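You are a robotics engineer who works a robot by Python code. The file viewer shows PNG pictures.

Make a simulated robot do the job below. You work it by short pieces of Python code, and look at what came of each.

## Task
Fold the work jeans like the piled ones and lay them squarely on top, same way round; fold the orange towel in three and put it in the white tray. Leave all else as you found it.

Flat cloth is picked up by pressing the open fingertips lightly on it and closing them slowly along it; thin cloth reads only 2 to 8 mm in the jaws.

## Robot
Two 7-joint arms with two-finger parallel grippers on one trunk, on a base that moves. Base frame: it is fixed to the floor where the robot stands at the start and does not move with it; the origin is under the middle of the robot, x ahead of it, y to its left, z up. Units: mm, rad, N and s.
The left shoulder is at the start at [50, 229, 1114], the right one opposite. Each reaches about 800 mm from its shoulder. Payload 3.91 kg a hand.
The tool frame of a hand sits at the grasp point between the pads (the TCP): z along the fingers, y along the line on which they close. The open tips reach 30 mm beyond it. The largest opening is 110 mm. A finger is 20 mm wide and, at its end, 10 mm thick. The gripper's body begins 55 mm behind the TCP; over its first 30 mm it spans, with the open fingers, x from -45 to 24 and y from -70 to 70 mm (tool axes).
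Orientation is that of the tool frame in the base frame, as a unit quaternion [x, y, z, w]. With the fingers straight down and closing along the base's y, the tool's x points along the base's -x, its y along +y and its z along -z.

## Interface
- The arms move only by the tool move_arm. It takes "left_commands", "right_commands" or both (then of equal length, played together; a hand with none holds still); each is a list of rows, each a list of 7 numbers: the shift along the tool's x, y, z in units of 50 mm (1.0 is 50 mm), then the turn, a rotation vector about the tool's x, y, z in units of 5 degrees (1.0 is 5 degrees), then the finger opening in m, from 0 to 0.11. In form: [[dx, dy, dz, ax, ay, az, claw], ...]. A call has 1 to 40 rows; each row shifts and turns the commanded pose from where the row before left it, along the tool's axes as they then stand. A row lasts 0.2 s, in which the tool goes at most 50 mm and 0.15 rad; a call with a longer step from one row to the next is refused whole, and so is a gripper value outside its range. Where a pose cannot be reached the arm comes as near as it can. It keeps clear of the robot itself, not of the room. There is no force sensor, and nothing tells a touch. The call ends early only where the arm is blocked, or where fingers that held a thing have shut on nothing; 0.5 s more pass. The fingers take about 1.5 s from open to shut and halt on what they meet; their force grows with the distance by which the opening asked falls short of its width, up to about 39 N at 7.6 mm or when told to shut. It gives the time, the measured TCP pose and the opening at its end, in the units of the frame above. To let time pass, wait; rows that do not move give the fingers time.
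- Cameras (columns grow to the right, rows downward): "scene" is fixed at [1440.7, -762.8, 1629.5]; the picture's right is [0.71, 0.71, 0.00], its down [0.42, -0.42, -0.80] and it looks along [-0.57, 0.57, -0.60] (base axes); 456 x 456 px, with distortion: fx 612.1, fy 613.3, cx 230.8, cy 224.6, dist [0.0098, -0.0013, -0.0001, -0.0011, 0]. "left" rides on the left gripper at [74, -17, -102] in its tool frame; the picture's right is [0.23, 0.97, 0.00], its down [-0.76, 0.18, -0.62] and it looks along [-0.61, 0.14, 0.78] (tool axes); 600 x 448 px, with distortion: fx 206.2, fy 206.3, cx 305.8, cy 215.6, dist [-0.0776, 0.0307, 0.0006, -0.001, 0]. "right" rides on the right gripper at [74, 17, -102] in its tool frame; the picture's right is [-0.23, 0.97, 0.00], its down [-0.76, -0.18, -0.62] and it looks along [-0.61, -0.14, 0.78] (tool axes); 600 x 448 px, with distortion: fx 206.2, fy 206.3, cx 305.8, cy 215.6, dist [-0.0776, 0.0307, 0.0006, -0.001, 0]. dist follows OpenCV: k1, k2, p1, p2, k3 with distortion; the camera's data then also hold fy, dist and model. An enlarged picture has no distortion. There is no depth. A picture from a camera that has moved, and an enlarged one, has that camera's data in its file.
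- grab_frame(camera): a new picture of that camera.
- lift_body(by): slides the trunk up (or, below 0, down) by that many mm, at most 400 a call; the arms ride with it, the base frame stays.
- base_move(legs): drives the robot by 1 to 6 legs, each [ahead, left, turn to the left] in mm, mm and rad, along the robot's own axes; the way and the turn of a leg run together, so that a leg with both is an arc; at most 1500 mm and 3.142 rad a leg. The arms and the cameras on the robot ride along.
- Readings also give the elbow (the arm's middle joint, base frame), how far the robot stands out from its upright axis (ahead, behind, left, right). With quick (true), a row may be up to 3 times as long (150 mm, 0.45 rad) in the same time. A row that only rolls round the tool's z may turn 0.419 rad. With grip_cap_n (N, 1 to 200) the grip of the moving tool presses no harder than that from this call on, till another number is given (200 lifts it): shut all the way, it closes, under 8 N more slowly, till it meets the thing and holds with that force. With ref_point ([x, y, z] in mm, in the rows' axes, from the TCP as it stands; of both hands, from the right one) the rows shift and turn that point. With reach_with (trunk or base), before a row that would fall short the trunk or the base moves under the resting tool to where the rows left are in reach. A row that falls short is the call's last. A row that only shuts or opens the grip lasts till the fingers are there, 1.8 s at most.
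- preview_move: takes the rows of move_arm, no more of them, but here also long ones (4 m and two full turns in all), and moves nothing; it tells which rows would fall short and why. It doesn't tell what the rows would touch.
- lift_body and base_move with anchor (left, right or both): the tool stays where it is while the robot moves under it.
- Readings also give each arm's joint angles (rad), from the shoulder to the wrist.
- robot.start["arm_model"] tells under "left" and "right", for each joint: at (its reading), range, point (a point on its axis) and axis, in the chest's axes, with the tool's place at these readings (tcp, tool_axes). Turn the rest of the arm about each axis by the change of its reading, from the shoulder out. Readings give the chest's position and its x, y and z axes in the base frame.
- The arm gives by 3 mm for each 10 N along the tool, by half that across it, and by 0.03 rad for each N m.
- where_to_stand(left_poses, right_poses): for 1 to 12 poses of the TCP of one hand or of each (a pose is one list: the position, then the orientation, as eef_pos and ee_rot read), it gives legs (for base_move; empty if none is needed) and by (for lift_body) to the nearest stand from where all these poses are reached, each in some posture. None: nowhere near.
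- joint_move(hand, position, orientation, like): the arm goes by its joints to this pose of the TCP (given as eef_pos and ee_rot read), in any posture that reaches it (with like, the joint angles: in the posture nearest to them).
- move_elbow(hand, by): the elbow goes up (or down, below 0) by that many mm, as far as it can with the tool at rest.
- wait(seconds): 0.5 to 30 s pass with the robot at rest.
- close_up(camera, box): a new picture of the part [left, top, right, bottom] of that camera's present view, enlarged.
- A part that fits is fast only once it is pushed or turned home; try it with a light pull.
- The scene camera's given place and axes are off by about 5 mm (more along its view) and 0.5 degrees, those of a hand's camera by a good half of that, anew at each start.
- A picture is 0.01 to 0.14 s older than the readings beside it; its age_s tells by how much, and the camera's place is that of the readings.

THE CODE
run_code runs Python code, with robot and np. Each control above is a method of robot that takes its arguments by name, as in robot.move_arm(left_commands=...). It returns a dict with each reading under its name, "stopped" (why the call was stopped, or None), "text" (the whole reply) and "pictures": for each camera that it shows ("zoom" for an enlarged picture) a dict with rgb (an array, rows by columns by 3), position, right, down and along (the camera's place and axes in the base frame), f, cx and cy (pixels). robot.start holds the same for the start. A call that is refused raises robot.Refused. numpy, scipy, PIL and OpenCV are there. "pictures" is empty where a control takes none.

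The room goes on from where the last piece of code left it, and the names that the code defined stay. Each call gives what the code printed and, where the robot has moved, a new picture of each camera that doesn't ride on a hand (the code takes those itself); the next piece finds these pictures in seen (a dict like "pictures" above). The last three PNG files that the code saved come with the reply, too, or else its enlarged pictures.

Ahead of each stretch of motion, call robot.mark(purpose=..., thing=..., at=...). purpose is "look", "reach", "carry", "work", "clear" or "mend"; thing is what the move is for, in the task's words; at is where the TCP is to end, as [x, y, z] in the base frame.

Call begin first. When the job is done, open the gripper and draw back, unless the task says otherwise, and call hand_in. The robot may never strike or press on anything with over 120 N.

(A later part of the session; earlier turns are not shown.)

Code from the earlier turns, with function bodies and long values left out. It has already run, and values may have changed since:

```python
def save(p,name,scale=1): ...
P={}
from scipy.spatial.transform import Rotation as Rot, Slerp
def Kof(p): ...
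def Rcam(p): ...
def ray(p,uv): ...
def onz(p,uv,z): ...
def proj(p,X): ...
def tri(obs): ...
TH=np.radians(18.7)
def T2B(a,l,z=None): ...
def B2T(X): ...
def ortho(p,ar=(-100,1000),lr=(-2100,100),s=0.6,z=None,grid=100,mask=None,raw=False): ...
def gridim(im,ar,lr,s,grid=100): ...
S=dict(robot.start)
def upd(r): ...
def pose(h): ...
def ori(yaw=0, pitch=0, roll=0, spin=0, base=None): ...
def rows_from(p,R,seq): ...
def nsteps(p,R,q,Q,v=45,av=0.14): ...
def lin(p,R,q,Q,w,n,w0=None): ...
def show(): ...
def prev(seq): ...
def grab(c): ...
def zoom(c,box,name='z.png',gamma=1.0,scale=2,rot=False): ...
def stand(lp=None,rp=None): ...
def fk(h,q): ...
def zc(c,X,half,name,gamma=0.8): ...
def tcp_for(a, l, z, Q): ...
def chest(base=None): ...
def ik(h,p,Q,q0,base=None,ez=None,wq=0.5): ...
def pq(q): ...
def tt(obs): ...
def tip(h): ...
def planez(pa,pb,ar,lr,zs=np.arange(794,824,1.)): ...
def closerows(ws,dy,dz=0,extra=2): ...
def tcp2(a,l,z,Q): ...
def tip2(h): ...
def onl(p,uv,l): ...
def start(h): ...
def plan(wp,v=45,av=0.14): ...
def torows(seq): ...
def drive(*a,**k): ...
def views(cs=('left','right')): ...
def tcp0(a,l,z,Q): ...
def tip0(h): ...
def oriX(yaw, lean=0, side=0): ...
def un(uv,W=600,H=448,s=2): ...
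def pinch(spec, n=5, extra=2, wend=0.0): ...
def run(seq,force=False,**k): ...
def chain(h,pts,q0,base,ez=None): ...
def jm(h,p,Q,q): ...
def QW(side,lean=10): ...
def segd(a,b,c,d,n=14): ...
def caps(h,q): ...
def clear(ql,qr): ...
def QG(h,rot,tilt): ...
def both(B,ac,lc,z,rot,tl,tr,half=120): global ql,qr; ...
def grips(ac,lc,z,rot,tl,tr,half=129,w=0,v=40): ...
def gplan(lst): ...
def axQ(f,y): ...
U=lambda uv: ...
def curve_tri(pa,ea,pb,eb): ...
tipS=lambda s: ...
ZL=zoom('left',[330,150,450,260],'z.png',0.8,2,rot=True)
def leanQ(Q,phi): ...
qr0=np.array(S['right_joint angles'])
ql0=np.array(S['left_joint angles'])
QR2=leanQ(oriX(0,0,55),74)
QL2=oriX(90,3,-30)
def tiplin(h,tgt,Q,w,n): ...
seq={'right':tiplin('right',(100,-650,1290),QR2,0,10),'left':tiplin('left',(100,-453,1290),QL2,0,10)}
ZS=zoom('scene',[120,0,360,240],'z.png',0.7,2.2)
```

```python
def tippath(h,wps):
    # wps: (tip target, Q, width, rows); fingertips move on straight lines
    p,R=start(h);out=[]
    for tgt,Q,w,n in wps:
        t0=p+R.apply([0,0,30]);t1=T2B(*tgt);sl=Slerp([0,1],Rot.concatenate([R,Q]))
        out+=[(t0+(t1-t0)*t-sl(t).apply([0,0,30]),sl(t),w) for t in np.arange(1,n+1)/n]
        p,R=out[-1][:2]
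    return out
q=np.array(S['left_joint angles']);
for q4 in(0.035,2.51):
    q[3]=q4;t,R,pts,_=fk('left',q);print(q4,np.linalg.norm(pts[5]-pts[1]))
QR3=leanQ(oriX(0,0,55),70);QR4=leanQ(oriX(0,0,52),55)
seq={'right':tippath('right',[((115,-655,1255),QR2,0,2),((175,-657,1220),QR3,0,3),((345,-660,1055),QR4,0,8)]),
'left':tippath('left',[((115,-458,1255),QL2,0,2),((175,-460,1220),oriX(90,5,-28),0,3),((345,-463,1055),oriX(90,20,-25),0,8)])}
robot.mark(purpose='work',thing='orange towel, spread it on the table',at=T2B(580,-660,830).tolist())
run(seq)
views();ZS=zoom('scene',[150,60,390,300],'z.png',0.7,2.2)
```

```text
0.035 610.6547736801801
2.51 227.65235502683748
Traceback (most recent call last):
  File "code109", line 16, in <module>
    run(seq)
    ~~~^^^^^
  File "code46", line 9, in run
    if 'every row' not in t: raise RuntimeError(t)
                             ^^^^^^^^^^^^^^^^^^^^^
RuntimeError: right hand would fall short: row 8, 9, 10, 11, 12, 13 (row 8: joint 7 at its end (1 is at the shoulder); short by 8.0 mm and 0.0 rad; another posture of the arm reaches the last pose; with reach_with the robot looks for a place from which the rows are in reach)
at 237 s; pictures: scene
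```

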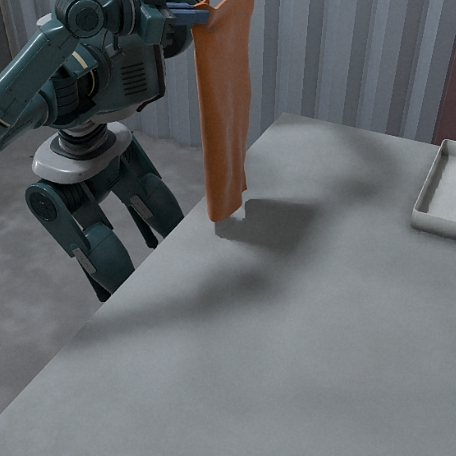

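```python
def sim(seq,base=None,q0=None,step=1):
    q={h:np.array(S[h+'_joint angles']) if q0 is None else q0[h] for h in('left','right')}
    n=len(next(iter(seq.values())))
    for i in range(n):
        s=''
        for h in seq:
            q[h],e,el=ik(h,*seq[h][i][:2],q[h],base);s+=f'{h[0]} {np.round(tipS(seq[h][i])).astype(int).tolist()} {pq(q[h])} e{e:.0f} ez{el[2]:.0f} | '
        if i%step==0 or i==n-1: print(i,s,clear(q['left'],q['right']))
    return q
QR2b=leanQ(oriX(0,0,55),68);QR3=leanQ(oriX(0,0,52),58);QR4=leanQ(oriX(-15,0,45),35)
seq={'right':tippath('right',[((115,-655,1255),QR2b,0,2),((175,-657,1220),QR3,0,3),((345,-660,1055),QR4,0,8)]),
'left':tippath('left',[((115,-458,1255),QL2,0,2),((175,-460,1220),oriX(90,5,-28),0,3),((345,-463,1055),oriX(90,20,-25),0,8)])}
qq=sim(seq,step=2);print(prev(seq)['text'])
for yaw,ln,s in[(0,30,45),(-20,30,45),(0,15,45),(0,30,30),(-20,30,30)]:
    Q=leanQ(oriX(yaw,0,s),ln);q,e,el=ik('right',tcp0(580,-660,825,Q),Q,qq['right'],(-150,-560,0,1115));print(yaw,ln,s,pq(q),round(e,1),el)
for ln,s in[(30,-20),(40,-20),(50,-20)]:
    Q=oriX(90,ln,s);q,e,el=ik('left',tcp0(580,-463,820,Q),Q,qq['left'],(-150,-560,0,1115));print(ln,s,pq(q),round(e,1),el)
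```

```text
0 r [108, -652, 1272] [1.46, 1.48, -0.65, 2.19, -0.94, 0.83, -2.94] e0 ez1126 | l [108, -456, 1272] [2.44, 0.47, -1.65, 1.42, -0.61, 1.49, -0.47] e0 ez1332 |  (244, 192)
2 r [135, -656, 1243] [1.42, 1.43, -0.7, 2.14, -0.99, 0.87, -2.91] e0 ez1122 | l [135, -459, 1243] [2.38, 0.45, -1.68, 1.42, -0.66, 1.44, -0.51] e0 ez1322 |  (237, 212)
4 r [175, -657, 1220] [1.43, 1.32, -0.77, 2.04, -1.08, 0.95, -2.85] e0 ez1117 | l [175, -460, 1220] [2.32, 0.41, -1.72, 1.34, -0.72, 1.42, -0.58] e0 ez1313 |  (224, 230)
6 r [217, -658, 1179] [1.41, 1.23, -0.86, 1.94, -1.15, 0.97, -2.78] e0 ez1109 | l [218, -461, 1179] [2.26, 0.39, -1.78, 1.34, -0.81, 1.31, -0.62] e0 ez1298 |  (210, 233)
8 r [260, -658, 1138] [1.39, 1.14, -0.93, 1.8, -1.21, 1.0, -2.73] e0 ez1101 | l [260, -461, 1138] [2.18, 0.36, -1.83, 1.31, -0.9, 1.2, -0.65] e0 ez1282 |  (196, 235)
10 r [303, -659, 1096] [1.38, 1.02, -1.0, 1.62, -1.23, 1.05, -2.71] e0 ez1093 | l [302, -462, 1096] [2.1, 0.31, -1.88, 1.24, -0.97, 1.1, -0.69] e0 ez1262 |  (184, 235)
12 r [345, -660, 1055] [1.38, 0.89, -1.05, 1.4, -1.24, 1.1, -2.71] e0 ez1086 | l [345, -463, 1055] [2.01, 0.25, -1.92, 1.14, -1.04, 1.0, -0.73] e0 ez1239 |  (174, 234)
every row is in reach
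every row is in reach
0 30 45 [1.15, 0.37, -1.11, 0.85, -1.57, 0.81, -2.99] 49.9 [ 173.3 -883.6 1001.7]
-20 30 45 [1.13, 0.24, -0.83, 0.58, -1.57, 0.97, -2.99] 23.7 [ 181.9 -847.4  998.2]
0 15 45 [1.2, 0.25, -0.97, 0.62, -1.57, 1.05, -2.99] 53.7 [ 187.3 -850.5 1014.1]
0 30 30 [1.26, 0.29, -1.28, 0.72, -1.57, 0.82, -2.99] 13.2 [ 189.6 -860.3 1028.2]
-20 30 30 [1.28, 0.22, -1.26, 0.55, -1.44, 0.87, -2.84] 0.0 [ 195.3 -839.3 1032.9]
30 -20 [1.52, 0.2, -2.02, 0.71, -1.18, 0.62, -1.05] 0.0 [ 206.4 -286.1 1091.2]
40 -20 [1.61, 0.24, -2.24, 0.95, -1.53, 0.34, -0.52] 0.0 [ 205.1 -272.7 1113.7]
50 -20 [1.38, 0.37, -1.79, 1.09, -2.42, 0.51, -0.08] 0.0 [ 189.8 -237.8 1053.2]
at 237 s; pictures: scene
```

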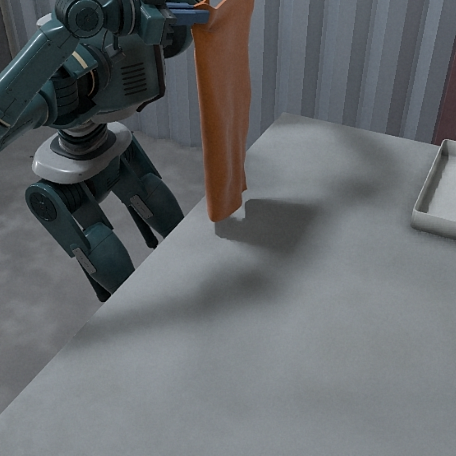

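```python
seq={'right':tippath('right',[((105,-655,1255),QR2b,0,2),((160,-657,1220),QR3,0,3),((330,-660,1055),QR4,0,8)]),
'left':tippath('left',[((105,-458,1255),QL2,0,2),((160,-460,1220),oriX(90,5,-28),0,3),((330,-463,1055),oriX(90,20,-25),0,8)])}
run(seq)
views();ZS=zoom('scene',[150,60,390,300],'z.png',0.7,2.2)
```

```text
right err [-0.6 -1.1 -0.8] [ 0.1 -0.  -0.1] w 5.2 q [1.39, 0.95, -1.08, 1.48, -1.22, 1.07, -2.68]
left err [ 0.4  0.4 -0.9] [-0.2 -0.2 -0.3] w 2.6 q [2.04, 0.28, -1.94, 1.23, -1.05, 0.98, -0.68]
at 241 s; pictures: scene, left.png, right.png, z.png
```

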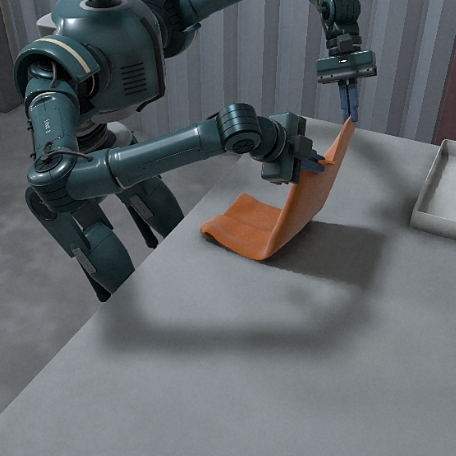

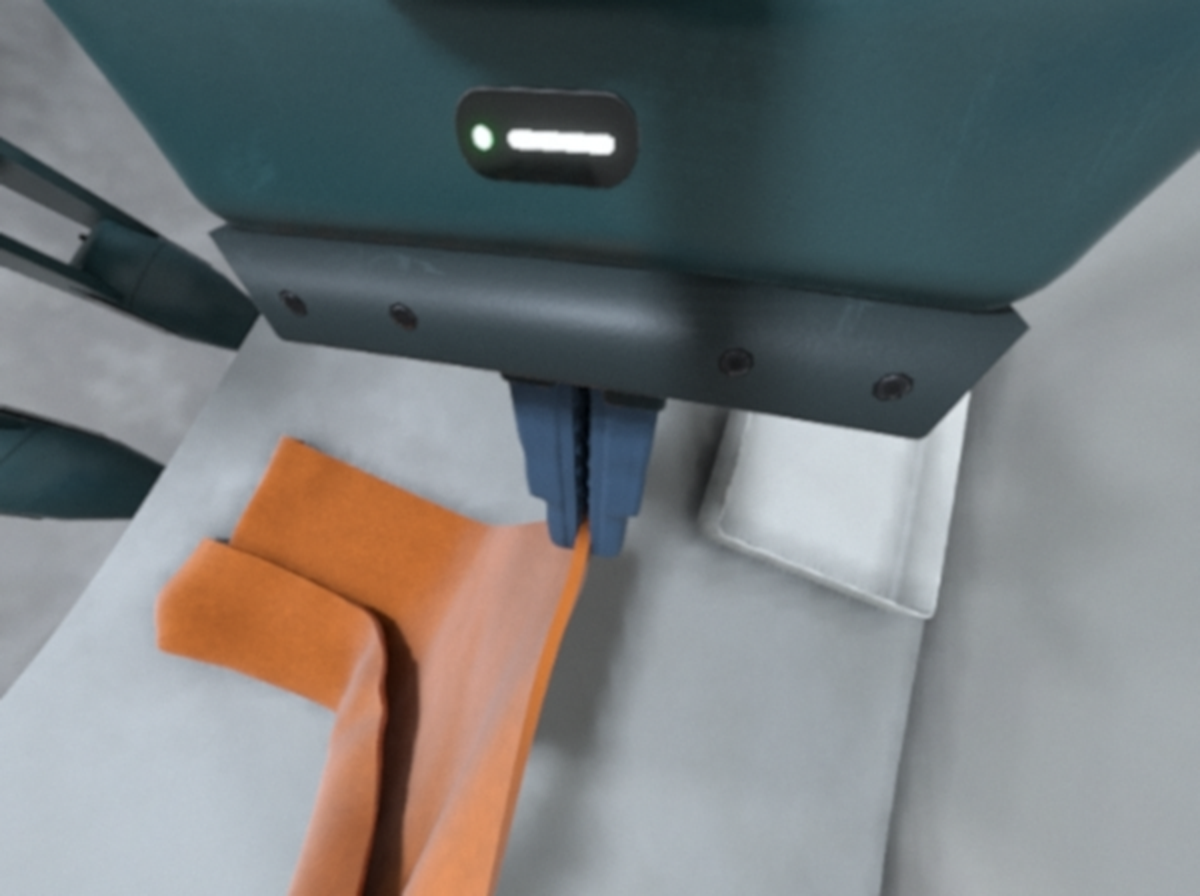

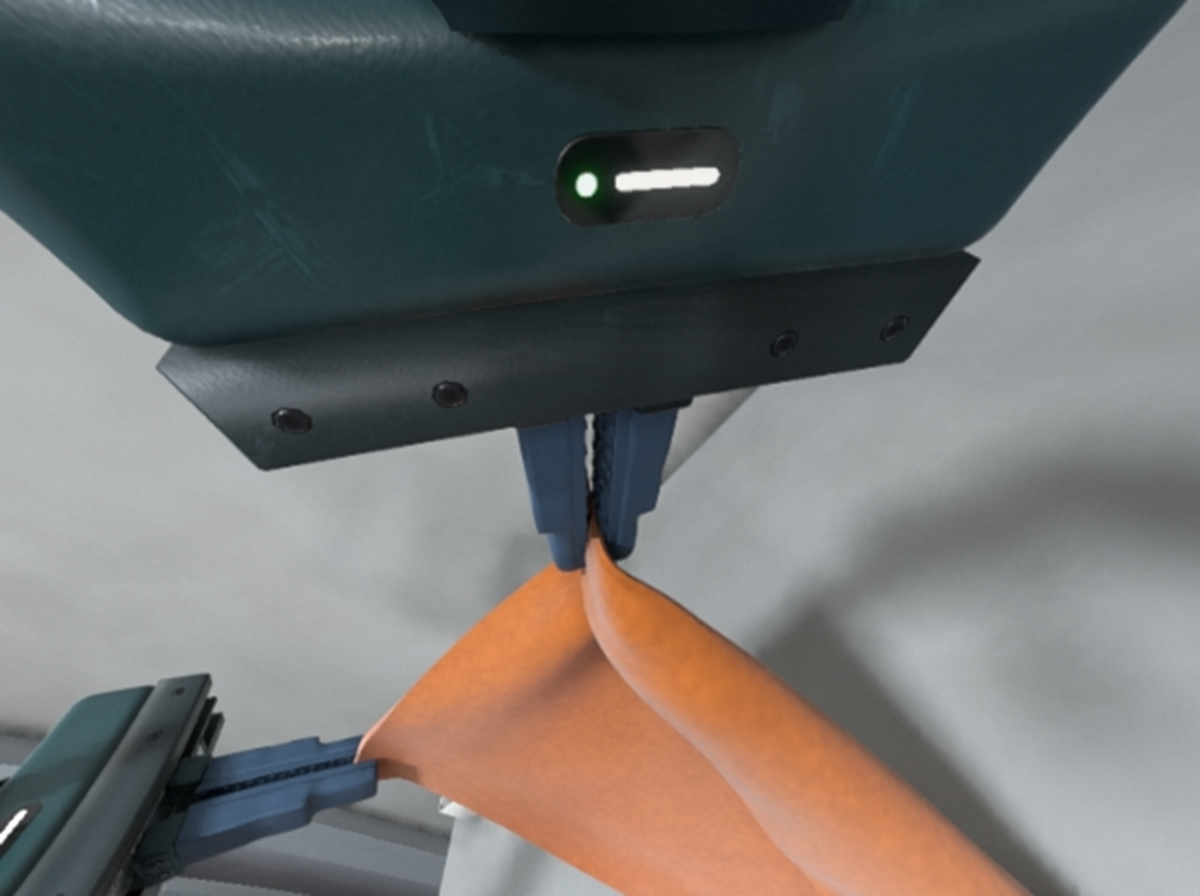

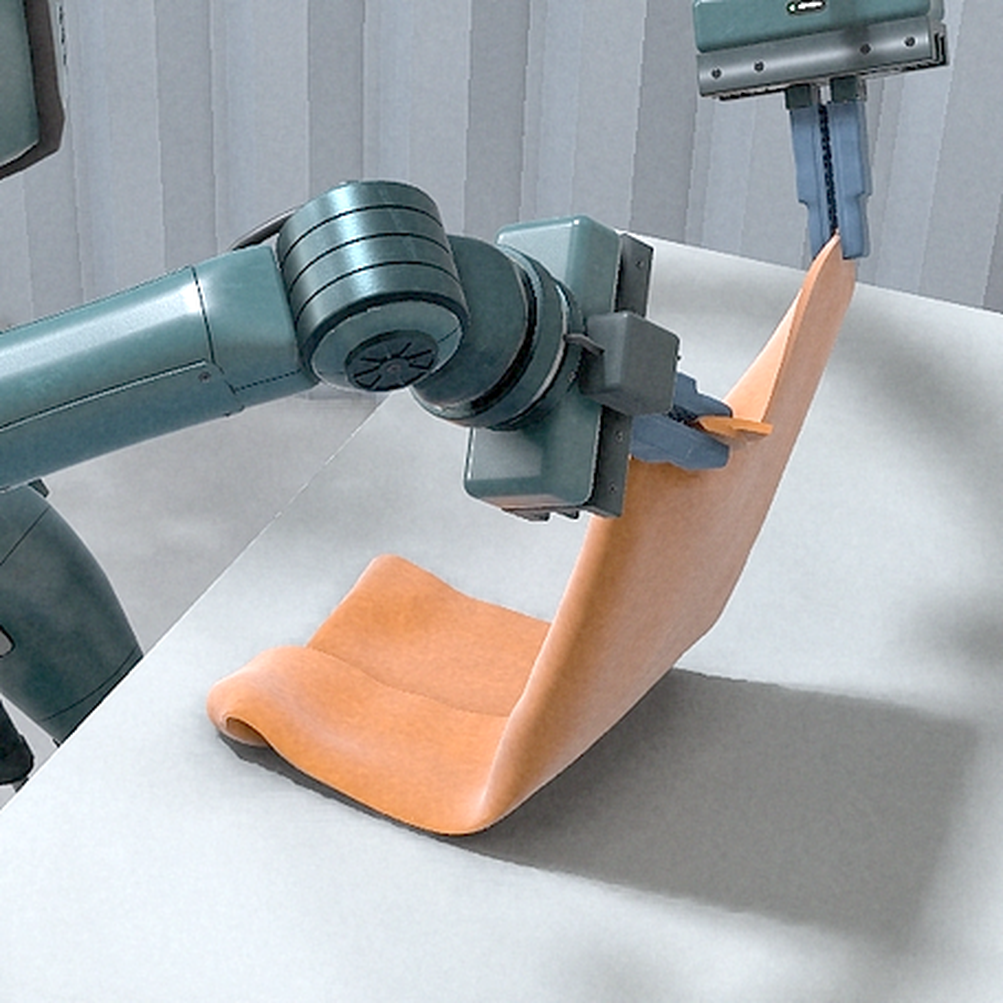

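```python
ortho(P['left'],(-20,420),(-760,-340),2,z=804,grid=50).save('o.png')
ZS=zoom('scene',[190,180,290,270],'z.png',0.7,2.2)
ortho(ZS,(-20,420),(-760,-340),2,z=804,grid=50).save('o2.png')
```

```text
at 241 s; pictures: o.png, z.png, o2.png
```

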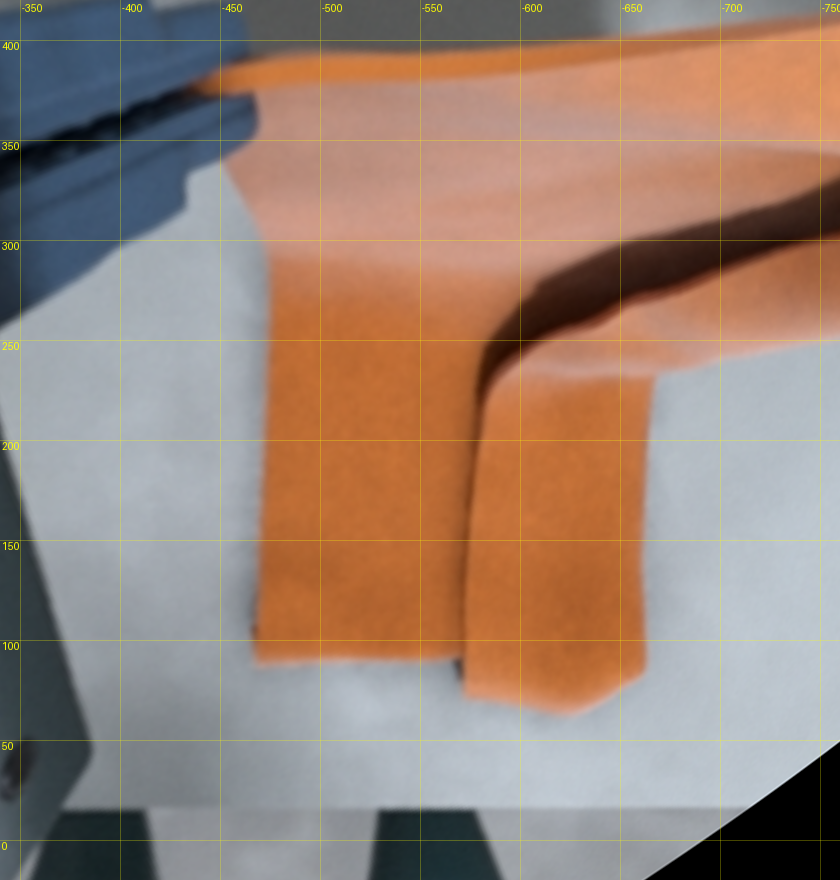

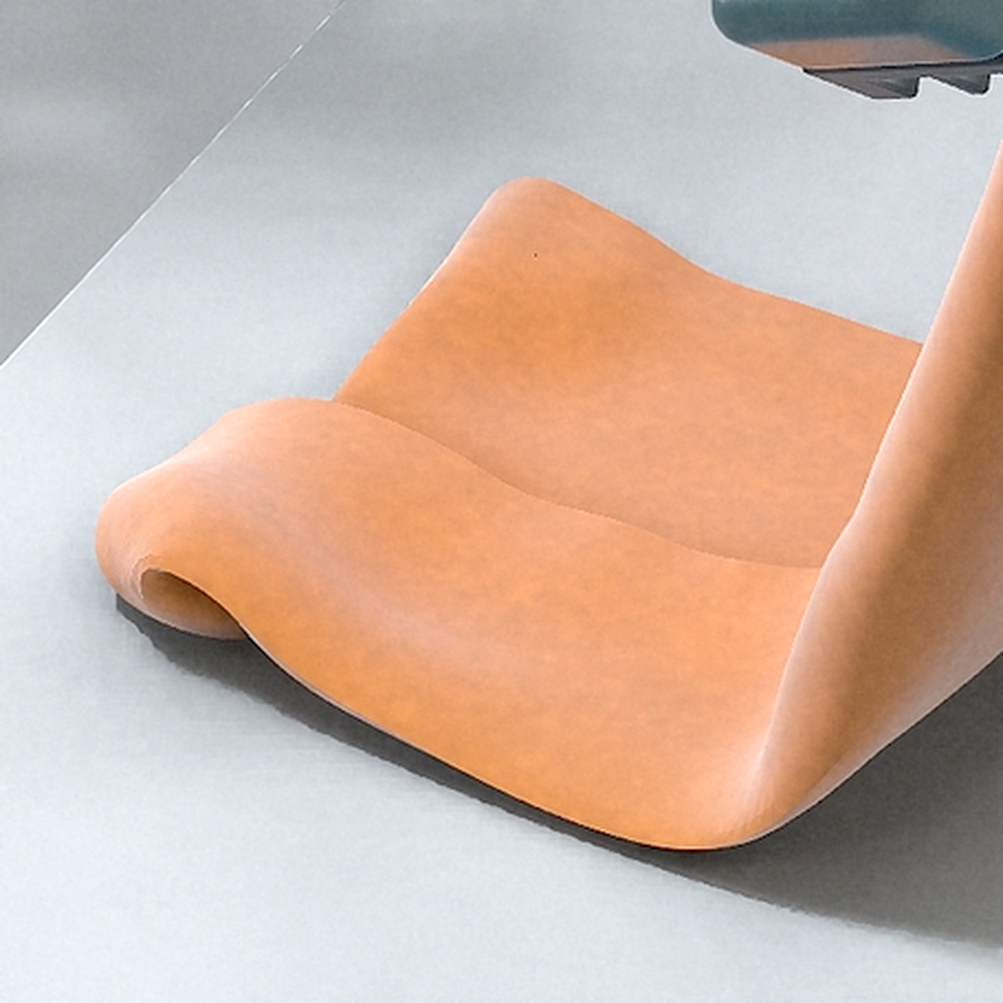

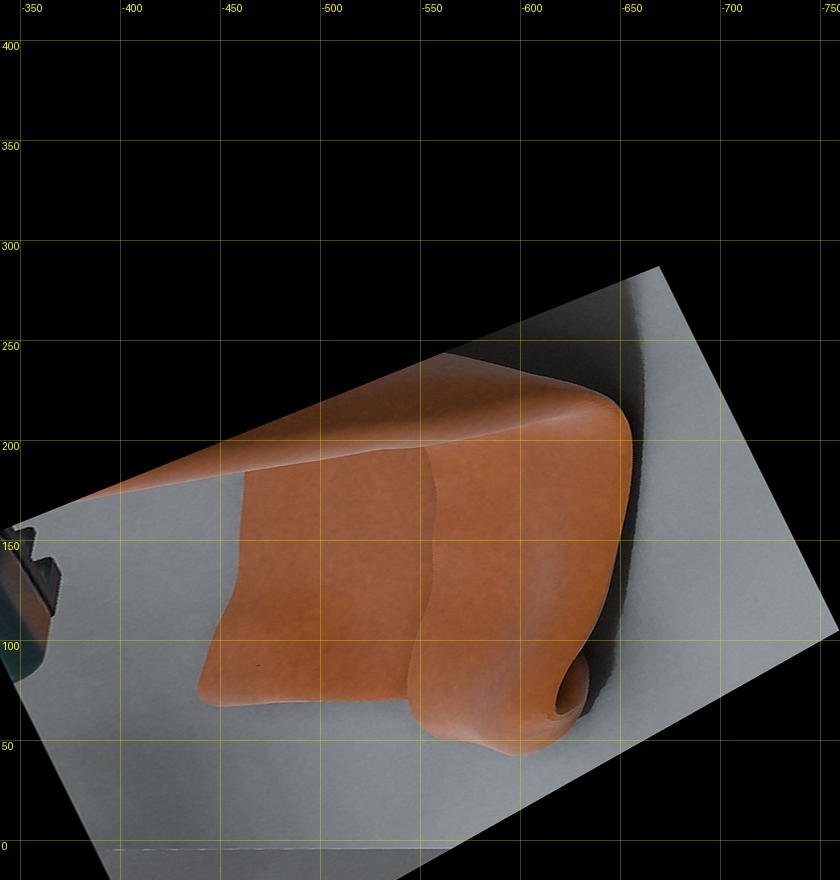

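```python
QR5=leanQ(oriX(-25,0,36),42)
seq={'right':tippath('right',[((410,-672,1062),QR5,0,6)]),'left':tippath('left',[((410,-475,1062),oriX(90,38,-25),0,6)])}
sim(seq,step=3)
run(seq)
ZS=zoom('scene',[200,170,320,280],'z.png',0.7,2.2);P['left']=grab('left')
ortho(P['left'],(-20,480),(-780,-340),2,z=804,grid=50).save('o.png')
```

```text
0 r [343, -662, 1056] [1.41, 0.92, -1.1, 1.43, -1.25, 1.07, -2.66] e0 ez1092 | l [343, -465, 1056] [2.04, 0.27, -1.95, 1.22, -1.08, 0.93, -0.66] e0 ez1247 |  (170, 234)
3 r [383, -668, 1060] [1.46, 0.83, -1.13, 1.3, -1.33, 1.05, -2.61] e0 ez1099 | l [383, -471, 1060] [2.04, 0.21, -2.01, 1.15, -1.19, 0.8, -0.58] e0 ez1246 |  (157, 226)
5 r [410, -672, 1062] [1.49, 0.77, -1.15, 1.2, -1.38, 1.04, -2.59] e0 ez1105 | l [410, -475, 1062] [2.03, 0.15, -2.06, 1.1, -1.27, 0.71, -0.51] e0 ez1244 |  (148, 220)
right err [-0.7 -1.1 -0. ] [-0.1 -0.3 -0.2] w 5.2 q [1.48, 0.77, -1.14, 1.21, -1.39, 1.03, -2.58]
left err [ 0.3  0.9 -0.5] [0.1 0.1 0. ] w 2.6 q [2.02, 0.16, -2.05, 1.1, -1.28, 0.72, -0.5]
at 243 s; pictures: scene, z.png, o.png
```

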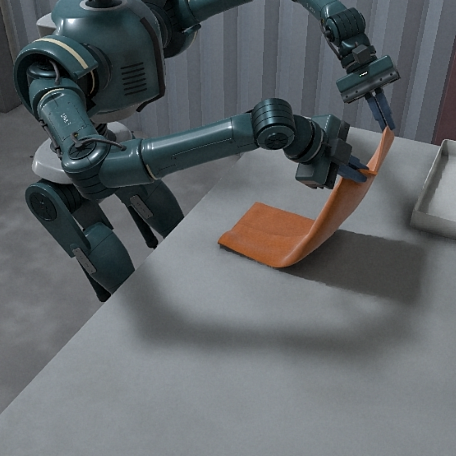

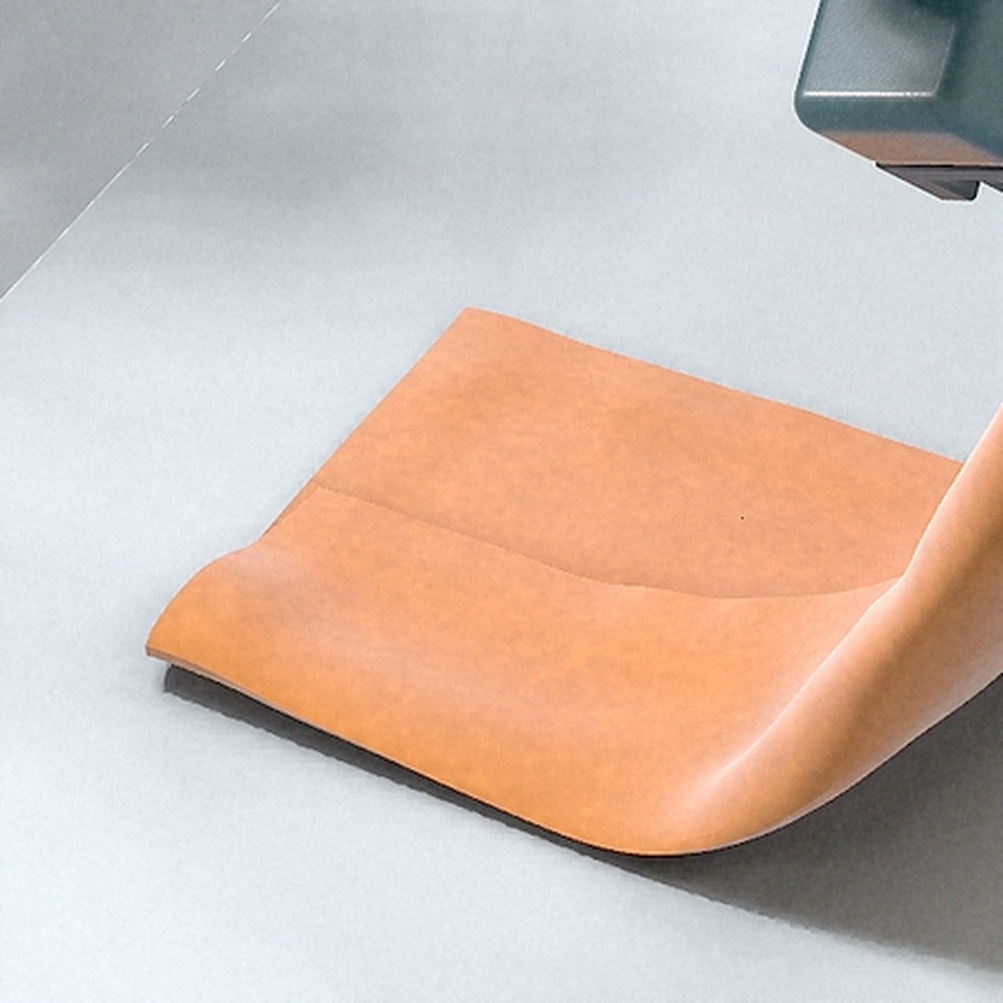

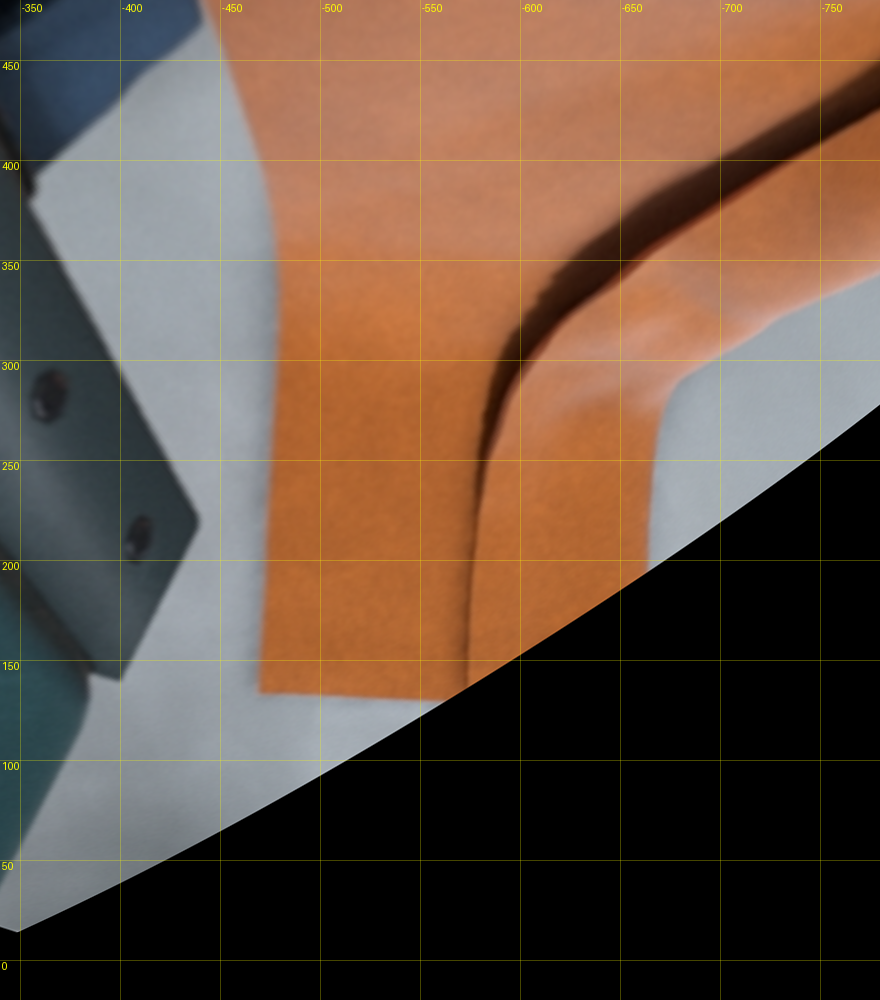

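```python
drive(-150,-600,0,anchor='both');show();print(tip0('left'),tip0('right'))
QR6=leanQ(oriX(-35,0,22),45);QL6=oriX(90,42,-15)
seq={'right':tippath('right',[((520,-680,925),leanQ(oriX(-30,0,30),45),0,6),((607,-684,832),QR6,0,5)]),'left':tippath('left',[((520,-483,920),oriX(90,40,-20),0,6),((607,-487,820),QL6,0,5)])}
sim(seq,step=2);print(prev(seq)['text'])
```

```text
left T [ 391.8 -463.5 1083.3] w 2.6 zaxis [0.62, -0.33, -0.71] q [2.388, 0.689, -2.281, 1.887, -1.506, 0.625, -0.223] elbow [  78.2 -183.9 1287.9]
right T [ 394.  -689.8 1080.3] w 5.2 zaxis [0.54, 0.58, -0.6] q [1.525, 0.815, -1.257, 1.848, -1.733, 0.946, -1.873] elbow [  127.3 -1039.7  1111. ]
base T [-150.6 -596.7 1115.4] head 0.3 out [570.0, 300.0, 490.0, 510.0] t 247.6 stopped None
[ 410.3 -473.4 1061.9] [ 410.3 -672.3 1062.2]
0 r [429, -674, 1039] [1.49, 0.79, -1.28, 1.8, -1.78, 0.91, -1.88] e0 ez1102 | l [429, -475, 1038] [2.32, 0.64, -2.3, 1.83, -1.56, 0.58, -0.2] e0 ez1281 |  (145, 250)
2 r [465, -676, 994] [1.42, 0.73, -1.33, 1.67, -1.85, 0.82, -1.92] e0 ez1084 | l [465, -478, 991] [2.19, 0.55, -2.33, 1.71, -1.66, 0.5, -0.16] e0 ez1261 |  (136, 259)
4 r [502, -679, 948] [1.36, 0.66, -1.36, 1.51, -1.89, 0.74, -1.96] e0 ez1065 | l [502, -481, 944] [2.05, 0.46, -2.35, 1.54, -1.72, 0.44, -0.15] e0 ez1233 |  (127, 260)
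6 r [537, -681, 906] [1.31, 0.56, -1.38, 1.32, -1.91, 0.67, -2.01] e0 ez1050 | l [537, -484, 900] [1.9, 0.37, -2.35, 1.34, -1.71, 0.39, -0.22] e0 ez1198 |  (117, 258)
8 r [572, -682, 869] [1.28, 0.43, -1.39, 1.08, -1.89, 0.62, -2.07] e0 ez1037 | l [572, -485, 860] [1.75, 0.28, -2.32, 1.1, -1.61, 0.37, -0.39] e0 ez1155 |  (106, 255)
10 r [607, -684, 832] [1.26, 0.26, -1.37, 0.75, -1.81, 0.57, -2.24] e0 ez1025 | l [607, -487, 820] [1.54, 0.17, -2.19, 0.75, -1.46, 0.4, -0.71] e0 ez1095 |  (95, 242)
every row is in reach
every row is in reach
at 248 s; pictures: scene
```

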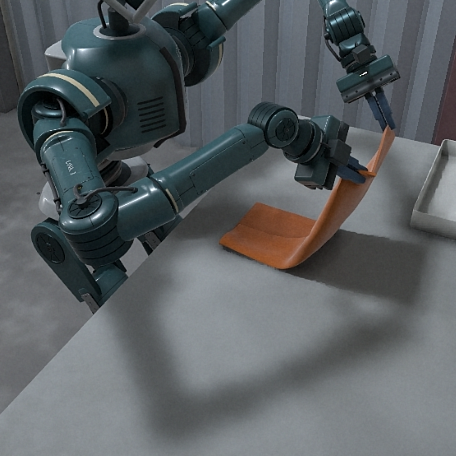

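```python
def lowz(s,h,w=0):
    p,Q=s[:2];pts=[(x,y,z) for x in(-45,24) for y in(-70,70) for z in(-55,-85)]
    cam=np.array([74,-17 if h=='left' else 17,-102]);
    fing=[(x,y,30) for x in(-10,10) for y in(-w/2-10,w/2+10)]
    return round(min((p+Q.apply(x))[2] for x in pts)),round((p+Q.apply(cam))[2]-25),round(min((p+Q.apply(x))[2] for x in fing),1)
axT=lambda Q:np.round((Rot.from_euler('z',-TH)*Q).as_matrix().T,2).tolist()
QR6=leanQ(oriX(-30,0,22),42);QL6=oriX(90,38,-15)
seq={'right':tippath('right',[((510,-680,925),leanQ(oriX(-28,0,30),44),0,6),((588,-684,830),QR6,0,5)]),'left':tippath('left',[((515,-483,920),oriX(90,38,-20),0,6),((598,-487,822),QL6,0,5)])}
for h in seq: print(h,lowz(seq[h][-1],h,40),axT(seq[h][-1][1]))
run(seq);views()
ZS=zoom('scene',[216,100,456,340],'z.png',0.7,2.2)
```

```text
right (838, 873, np.float64(808.3)) [[-0.77, 0.46, -0.44], [0.15, 0.8, 0.58], [0.62, 0.37, -0.69]]
left (833, 927, np.float64(801.6)) [[0.0, -0.97, 0.26], [-0.79, -0.16, -0.59], [0.62, -0.2, -0.76]]
right err [-0.7 -0.1 -0.4] [-0.1  0.1  0. ] w 5.2 q [1.26, 0.32, -1.4, 0.87, -1.84, 0.63, -2.22]
left err [-0.1 -0.2 -0.2] [-0.2  0.2 -0. ] w 2.6 q [1.51, 0.2, -2.02, 0.75, -1.48, 0.53, -0.83]
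at 251 s; pictures: scene, left.png, right.png, z.png
```

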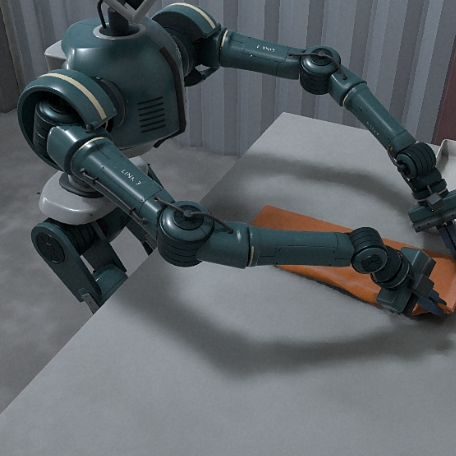

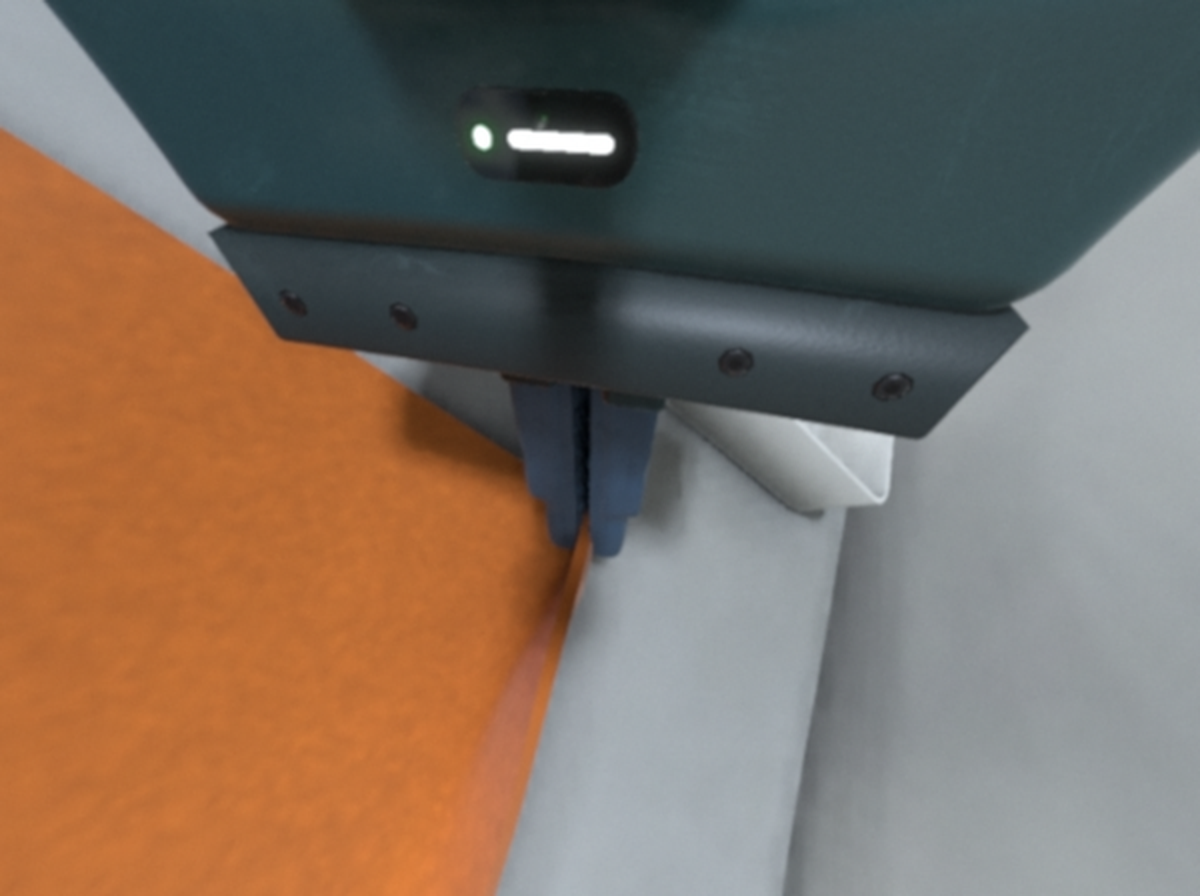

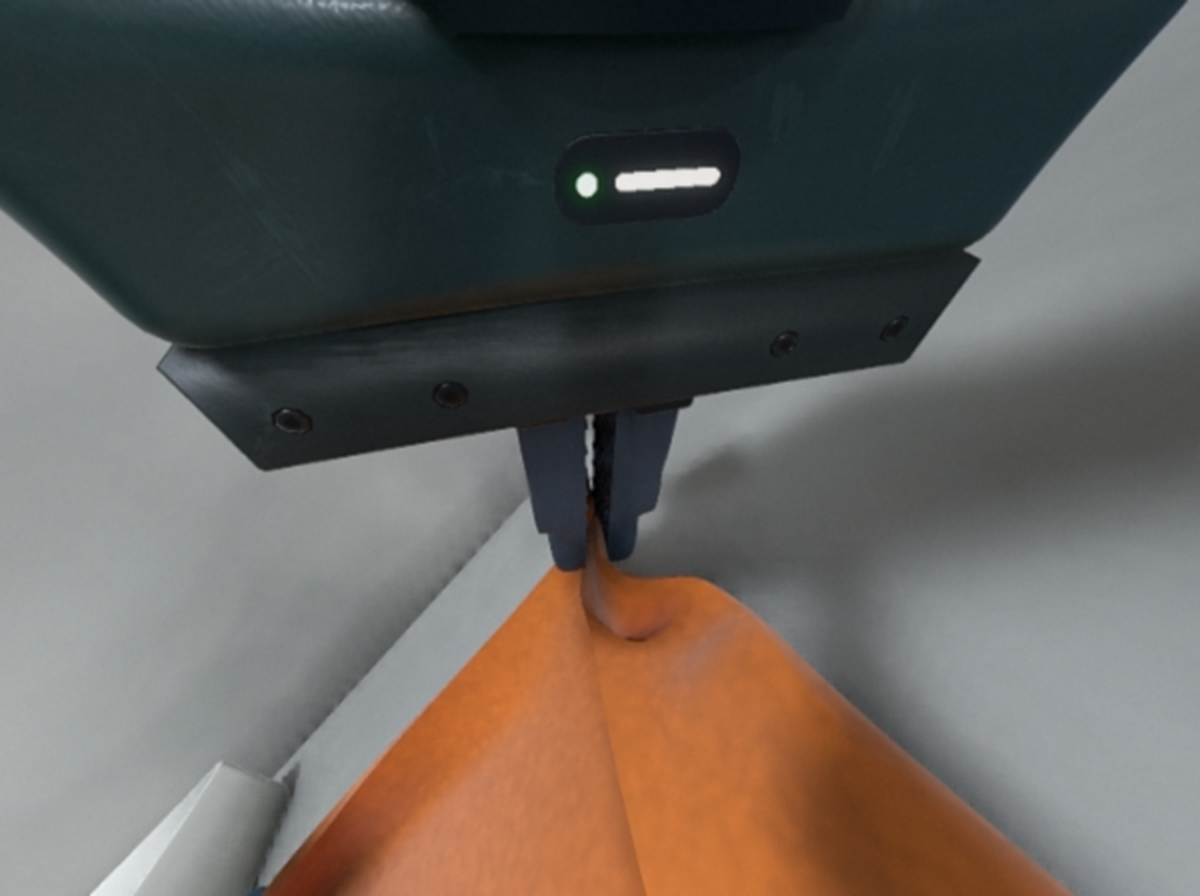

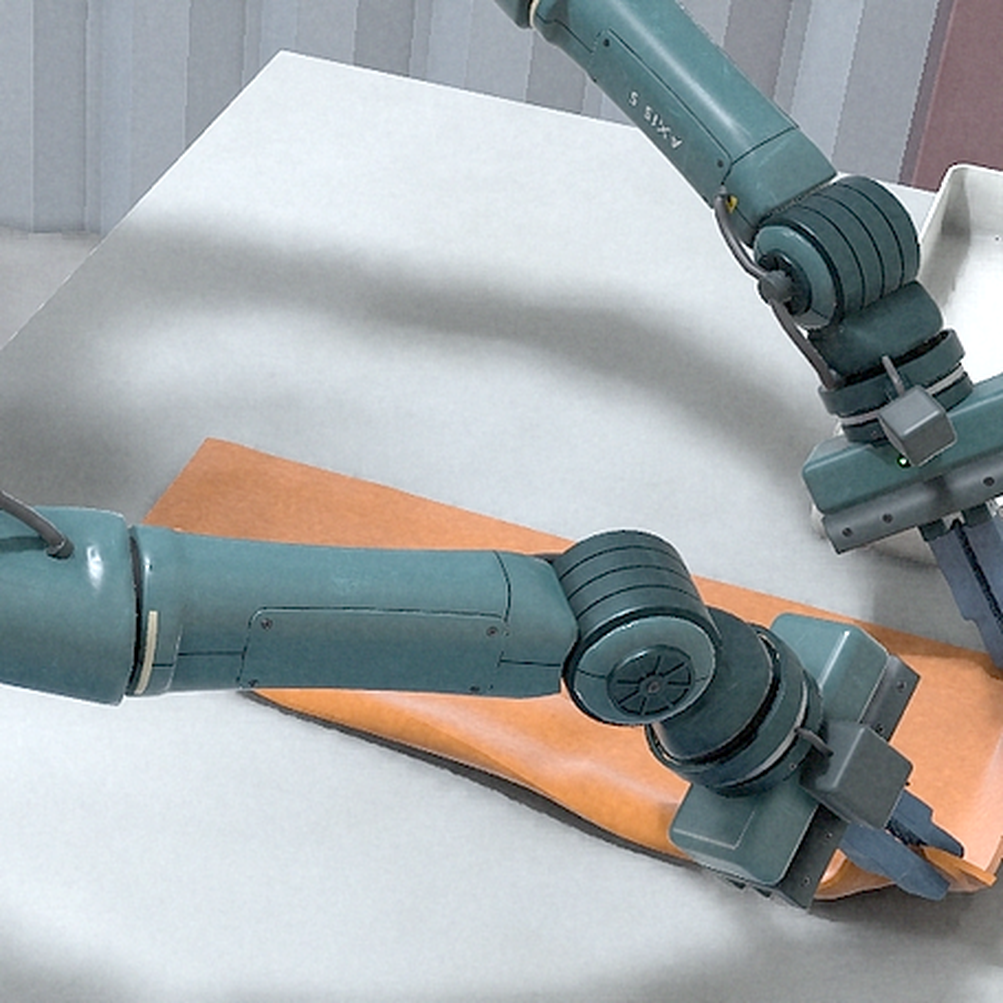

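```python
QF=oriX(0,0,-4);QC=oriX(90,7,0)
seq={'right':tippath('right',[((590,-690,832),QR6,.036,3),((575,-720,870),QR6,.04,2),((470,-670,930),leanQ(oriX(-15,0,10),25),.045,4),((335,-600,900),QF,.045,5)]),
'left':tippath('left',[((614,-487,826),QL6,.036,3),((625,-480,870),QL6,.04,2),((470,-460,950),oriX(90,25,-12),.045,4),((230,-440,960),oriX(90,7,-8),.045,5)])}
sim(seq,step=2)
robot.mark(purpose='clear',thing='orange towel',at=seq['right'][6][0].tolist())
run(seq);views()
ZS=zoom('scene',[206,110,456,360],'z.png',0.7,2.2)
```

```text
0 r [589, -686, 831] [1.26, 0.32, -1.4, 0.86, -1.84, 0.63, -2.23] e0 ez1027 | l [603, -487, 823] [1.5, 0.18, -2.0, 0.7, -1.46, 0.54, -0.88] e0 ez1084 |  (97, 243)
2 r [590, -690, 832] [1.26, 0.32, -1.39, 0.86, -1.83, 0.63, -2.24] e0 ez1028 | l [614, -487, 826] [1.46, 0.13, -1.94, 0.57, -1.4, 0.58, -1.01] e0 ez1075 |  (102, 235)
4 r [575, -720, 870] [1.31, 0.47, -1.39, 1.06, -1.84, 0.7, -2.17] e0 ez1045 | l [625, -480, 870] [1.52, 0.13, -1.9, 0.52, -1.36, 0.66, -1.08] e0 ez1094 |  (143, 237)
6 r [522, -695, 900] [1.43, 0.49, -1.45, 1.28, -1.91, 0.97, -2.0] e0 ez1077 | l [548, -470, 910] [1.76, 0.39, -2.02, 1.13, -1.47, 0.75, -0.74] e0 ez1162 |  (110, 266)
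8 r [470, -670, 930] [1.54, 0.44, -1.49, 1.4, -1.87, 1.24, -1.93] e0 ez1108 | l [470, -460, 950] [1.93, 0.55, -2.04, 1.46, -1.44, 0.91, -0.64] e0 ez1204 |  (79, 273)
10 r [416, -642, 918] [1.57, 0.35, -1.52, 1.41, -1.76, 1.42, -1.93] e0 ez1115 | l [374, -452, 954] [2.06, 0.69, -2.07, 1.79, -1.42, 1.02, -0.51] e0 ez1224 |  (62, 262)
12 r [362, -614, 906] [1.57, 0.23, -1.54, 1.39, -1.65, 1.58, -1.94] e0 ez1116 | l [278, -444, 958] [2.16, 0.81, -2.08, 2.07, -1.35, 1.13, -0.41] e0 ez1233 |  (65, 211)
13 r [335, -600, 900] [1.57, 0.17, -1.55, 1.37, -1.6, 1.65, -1.94] e0 ez1115 | l [230, -440, 960] [2.21, 0.87, -2.07, 2.2, -1.31, 1.18, -0.36] e0 ez1235 |  (66, 173)
right err [-0.8 -0.8  0.1] [ 0.2 -0.1 -0.2] w 44.7 q [1.57, 0.17, -1.55, 1.38, -1.6, 1.65, -1.94]
left err [0.5 0.2 0.9] [0.3 0.  0. ] w 44.9 q [2.25, 0.86, -2.11, 2.2, -1.29, 1.15, -0.36]
at 254 s; pictures: scene, left.png, right.png, z.png
```

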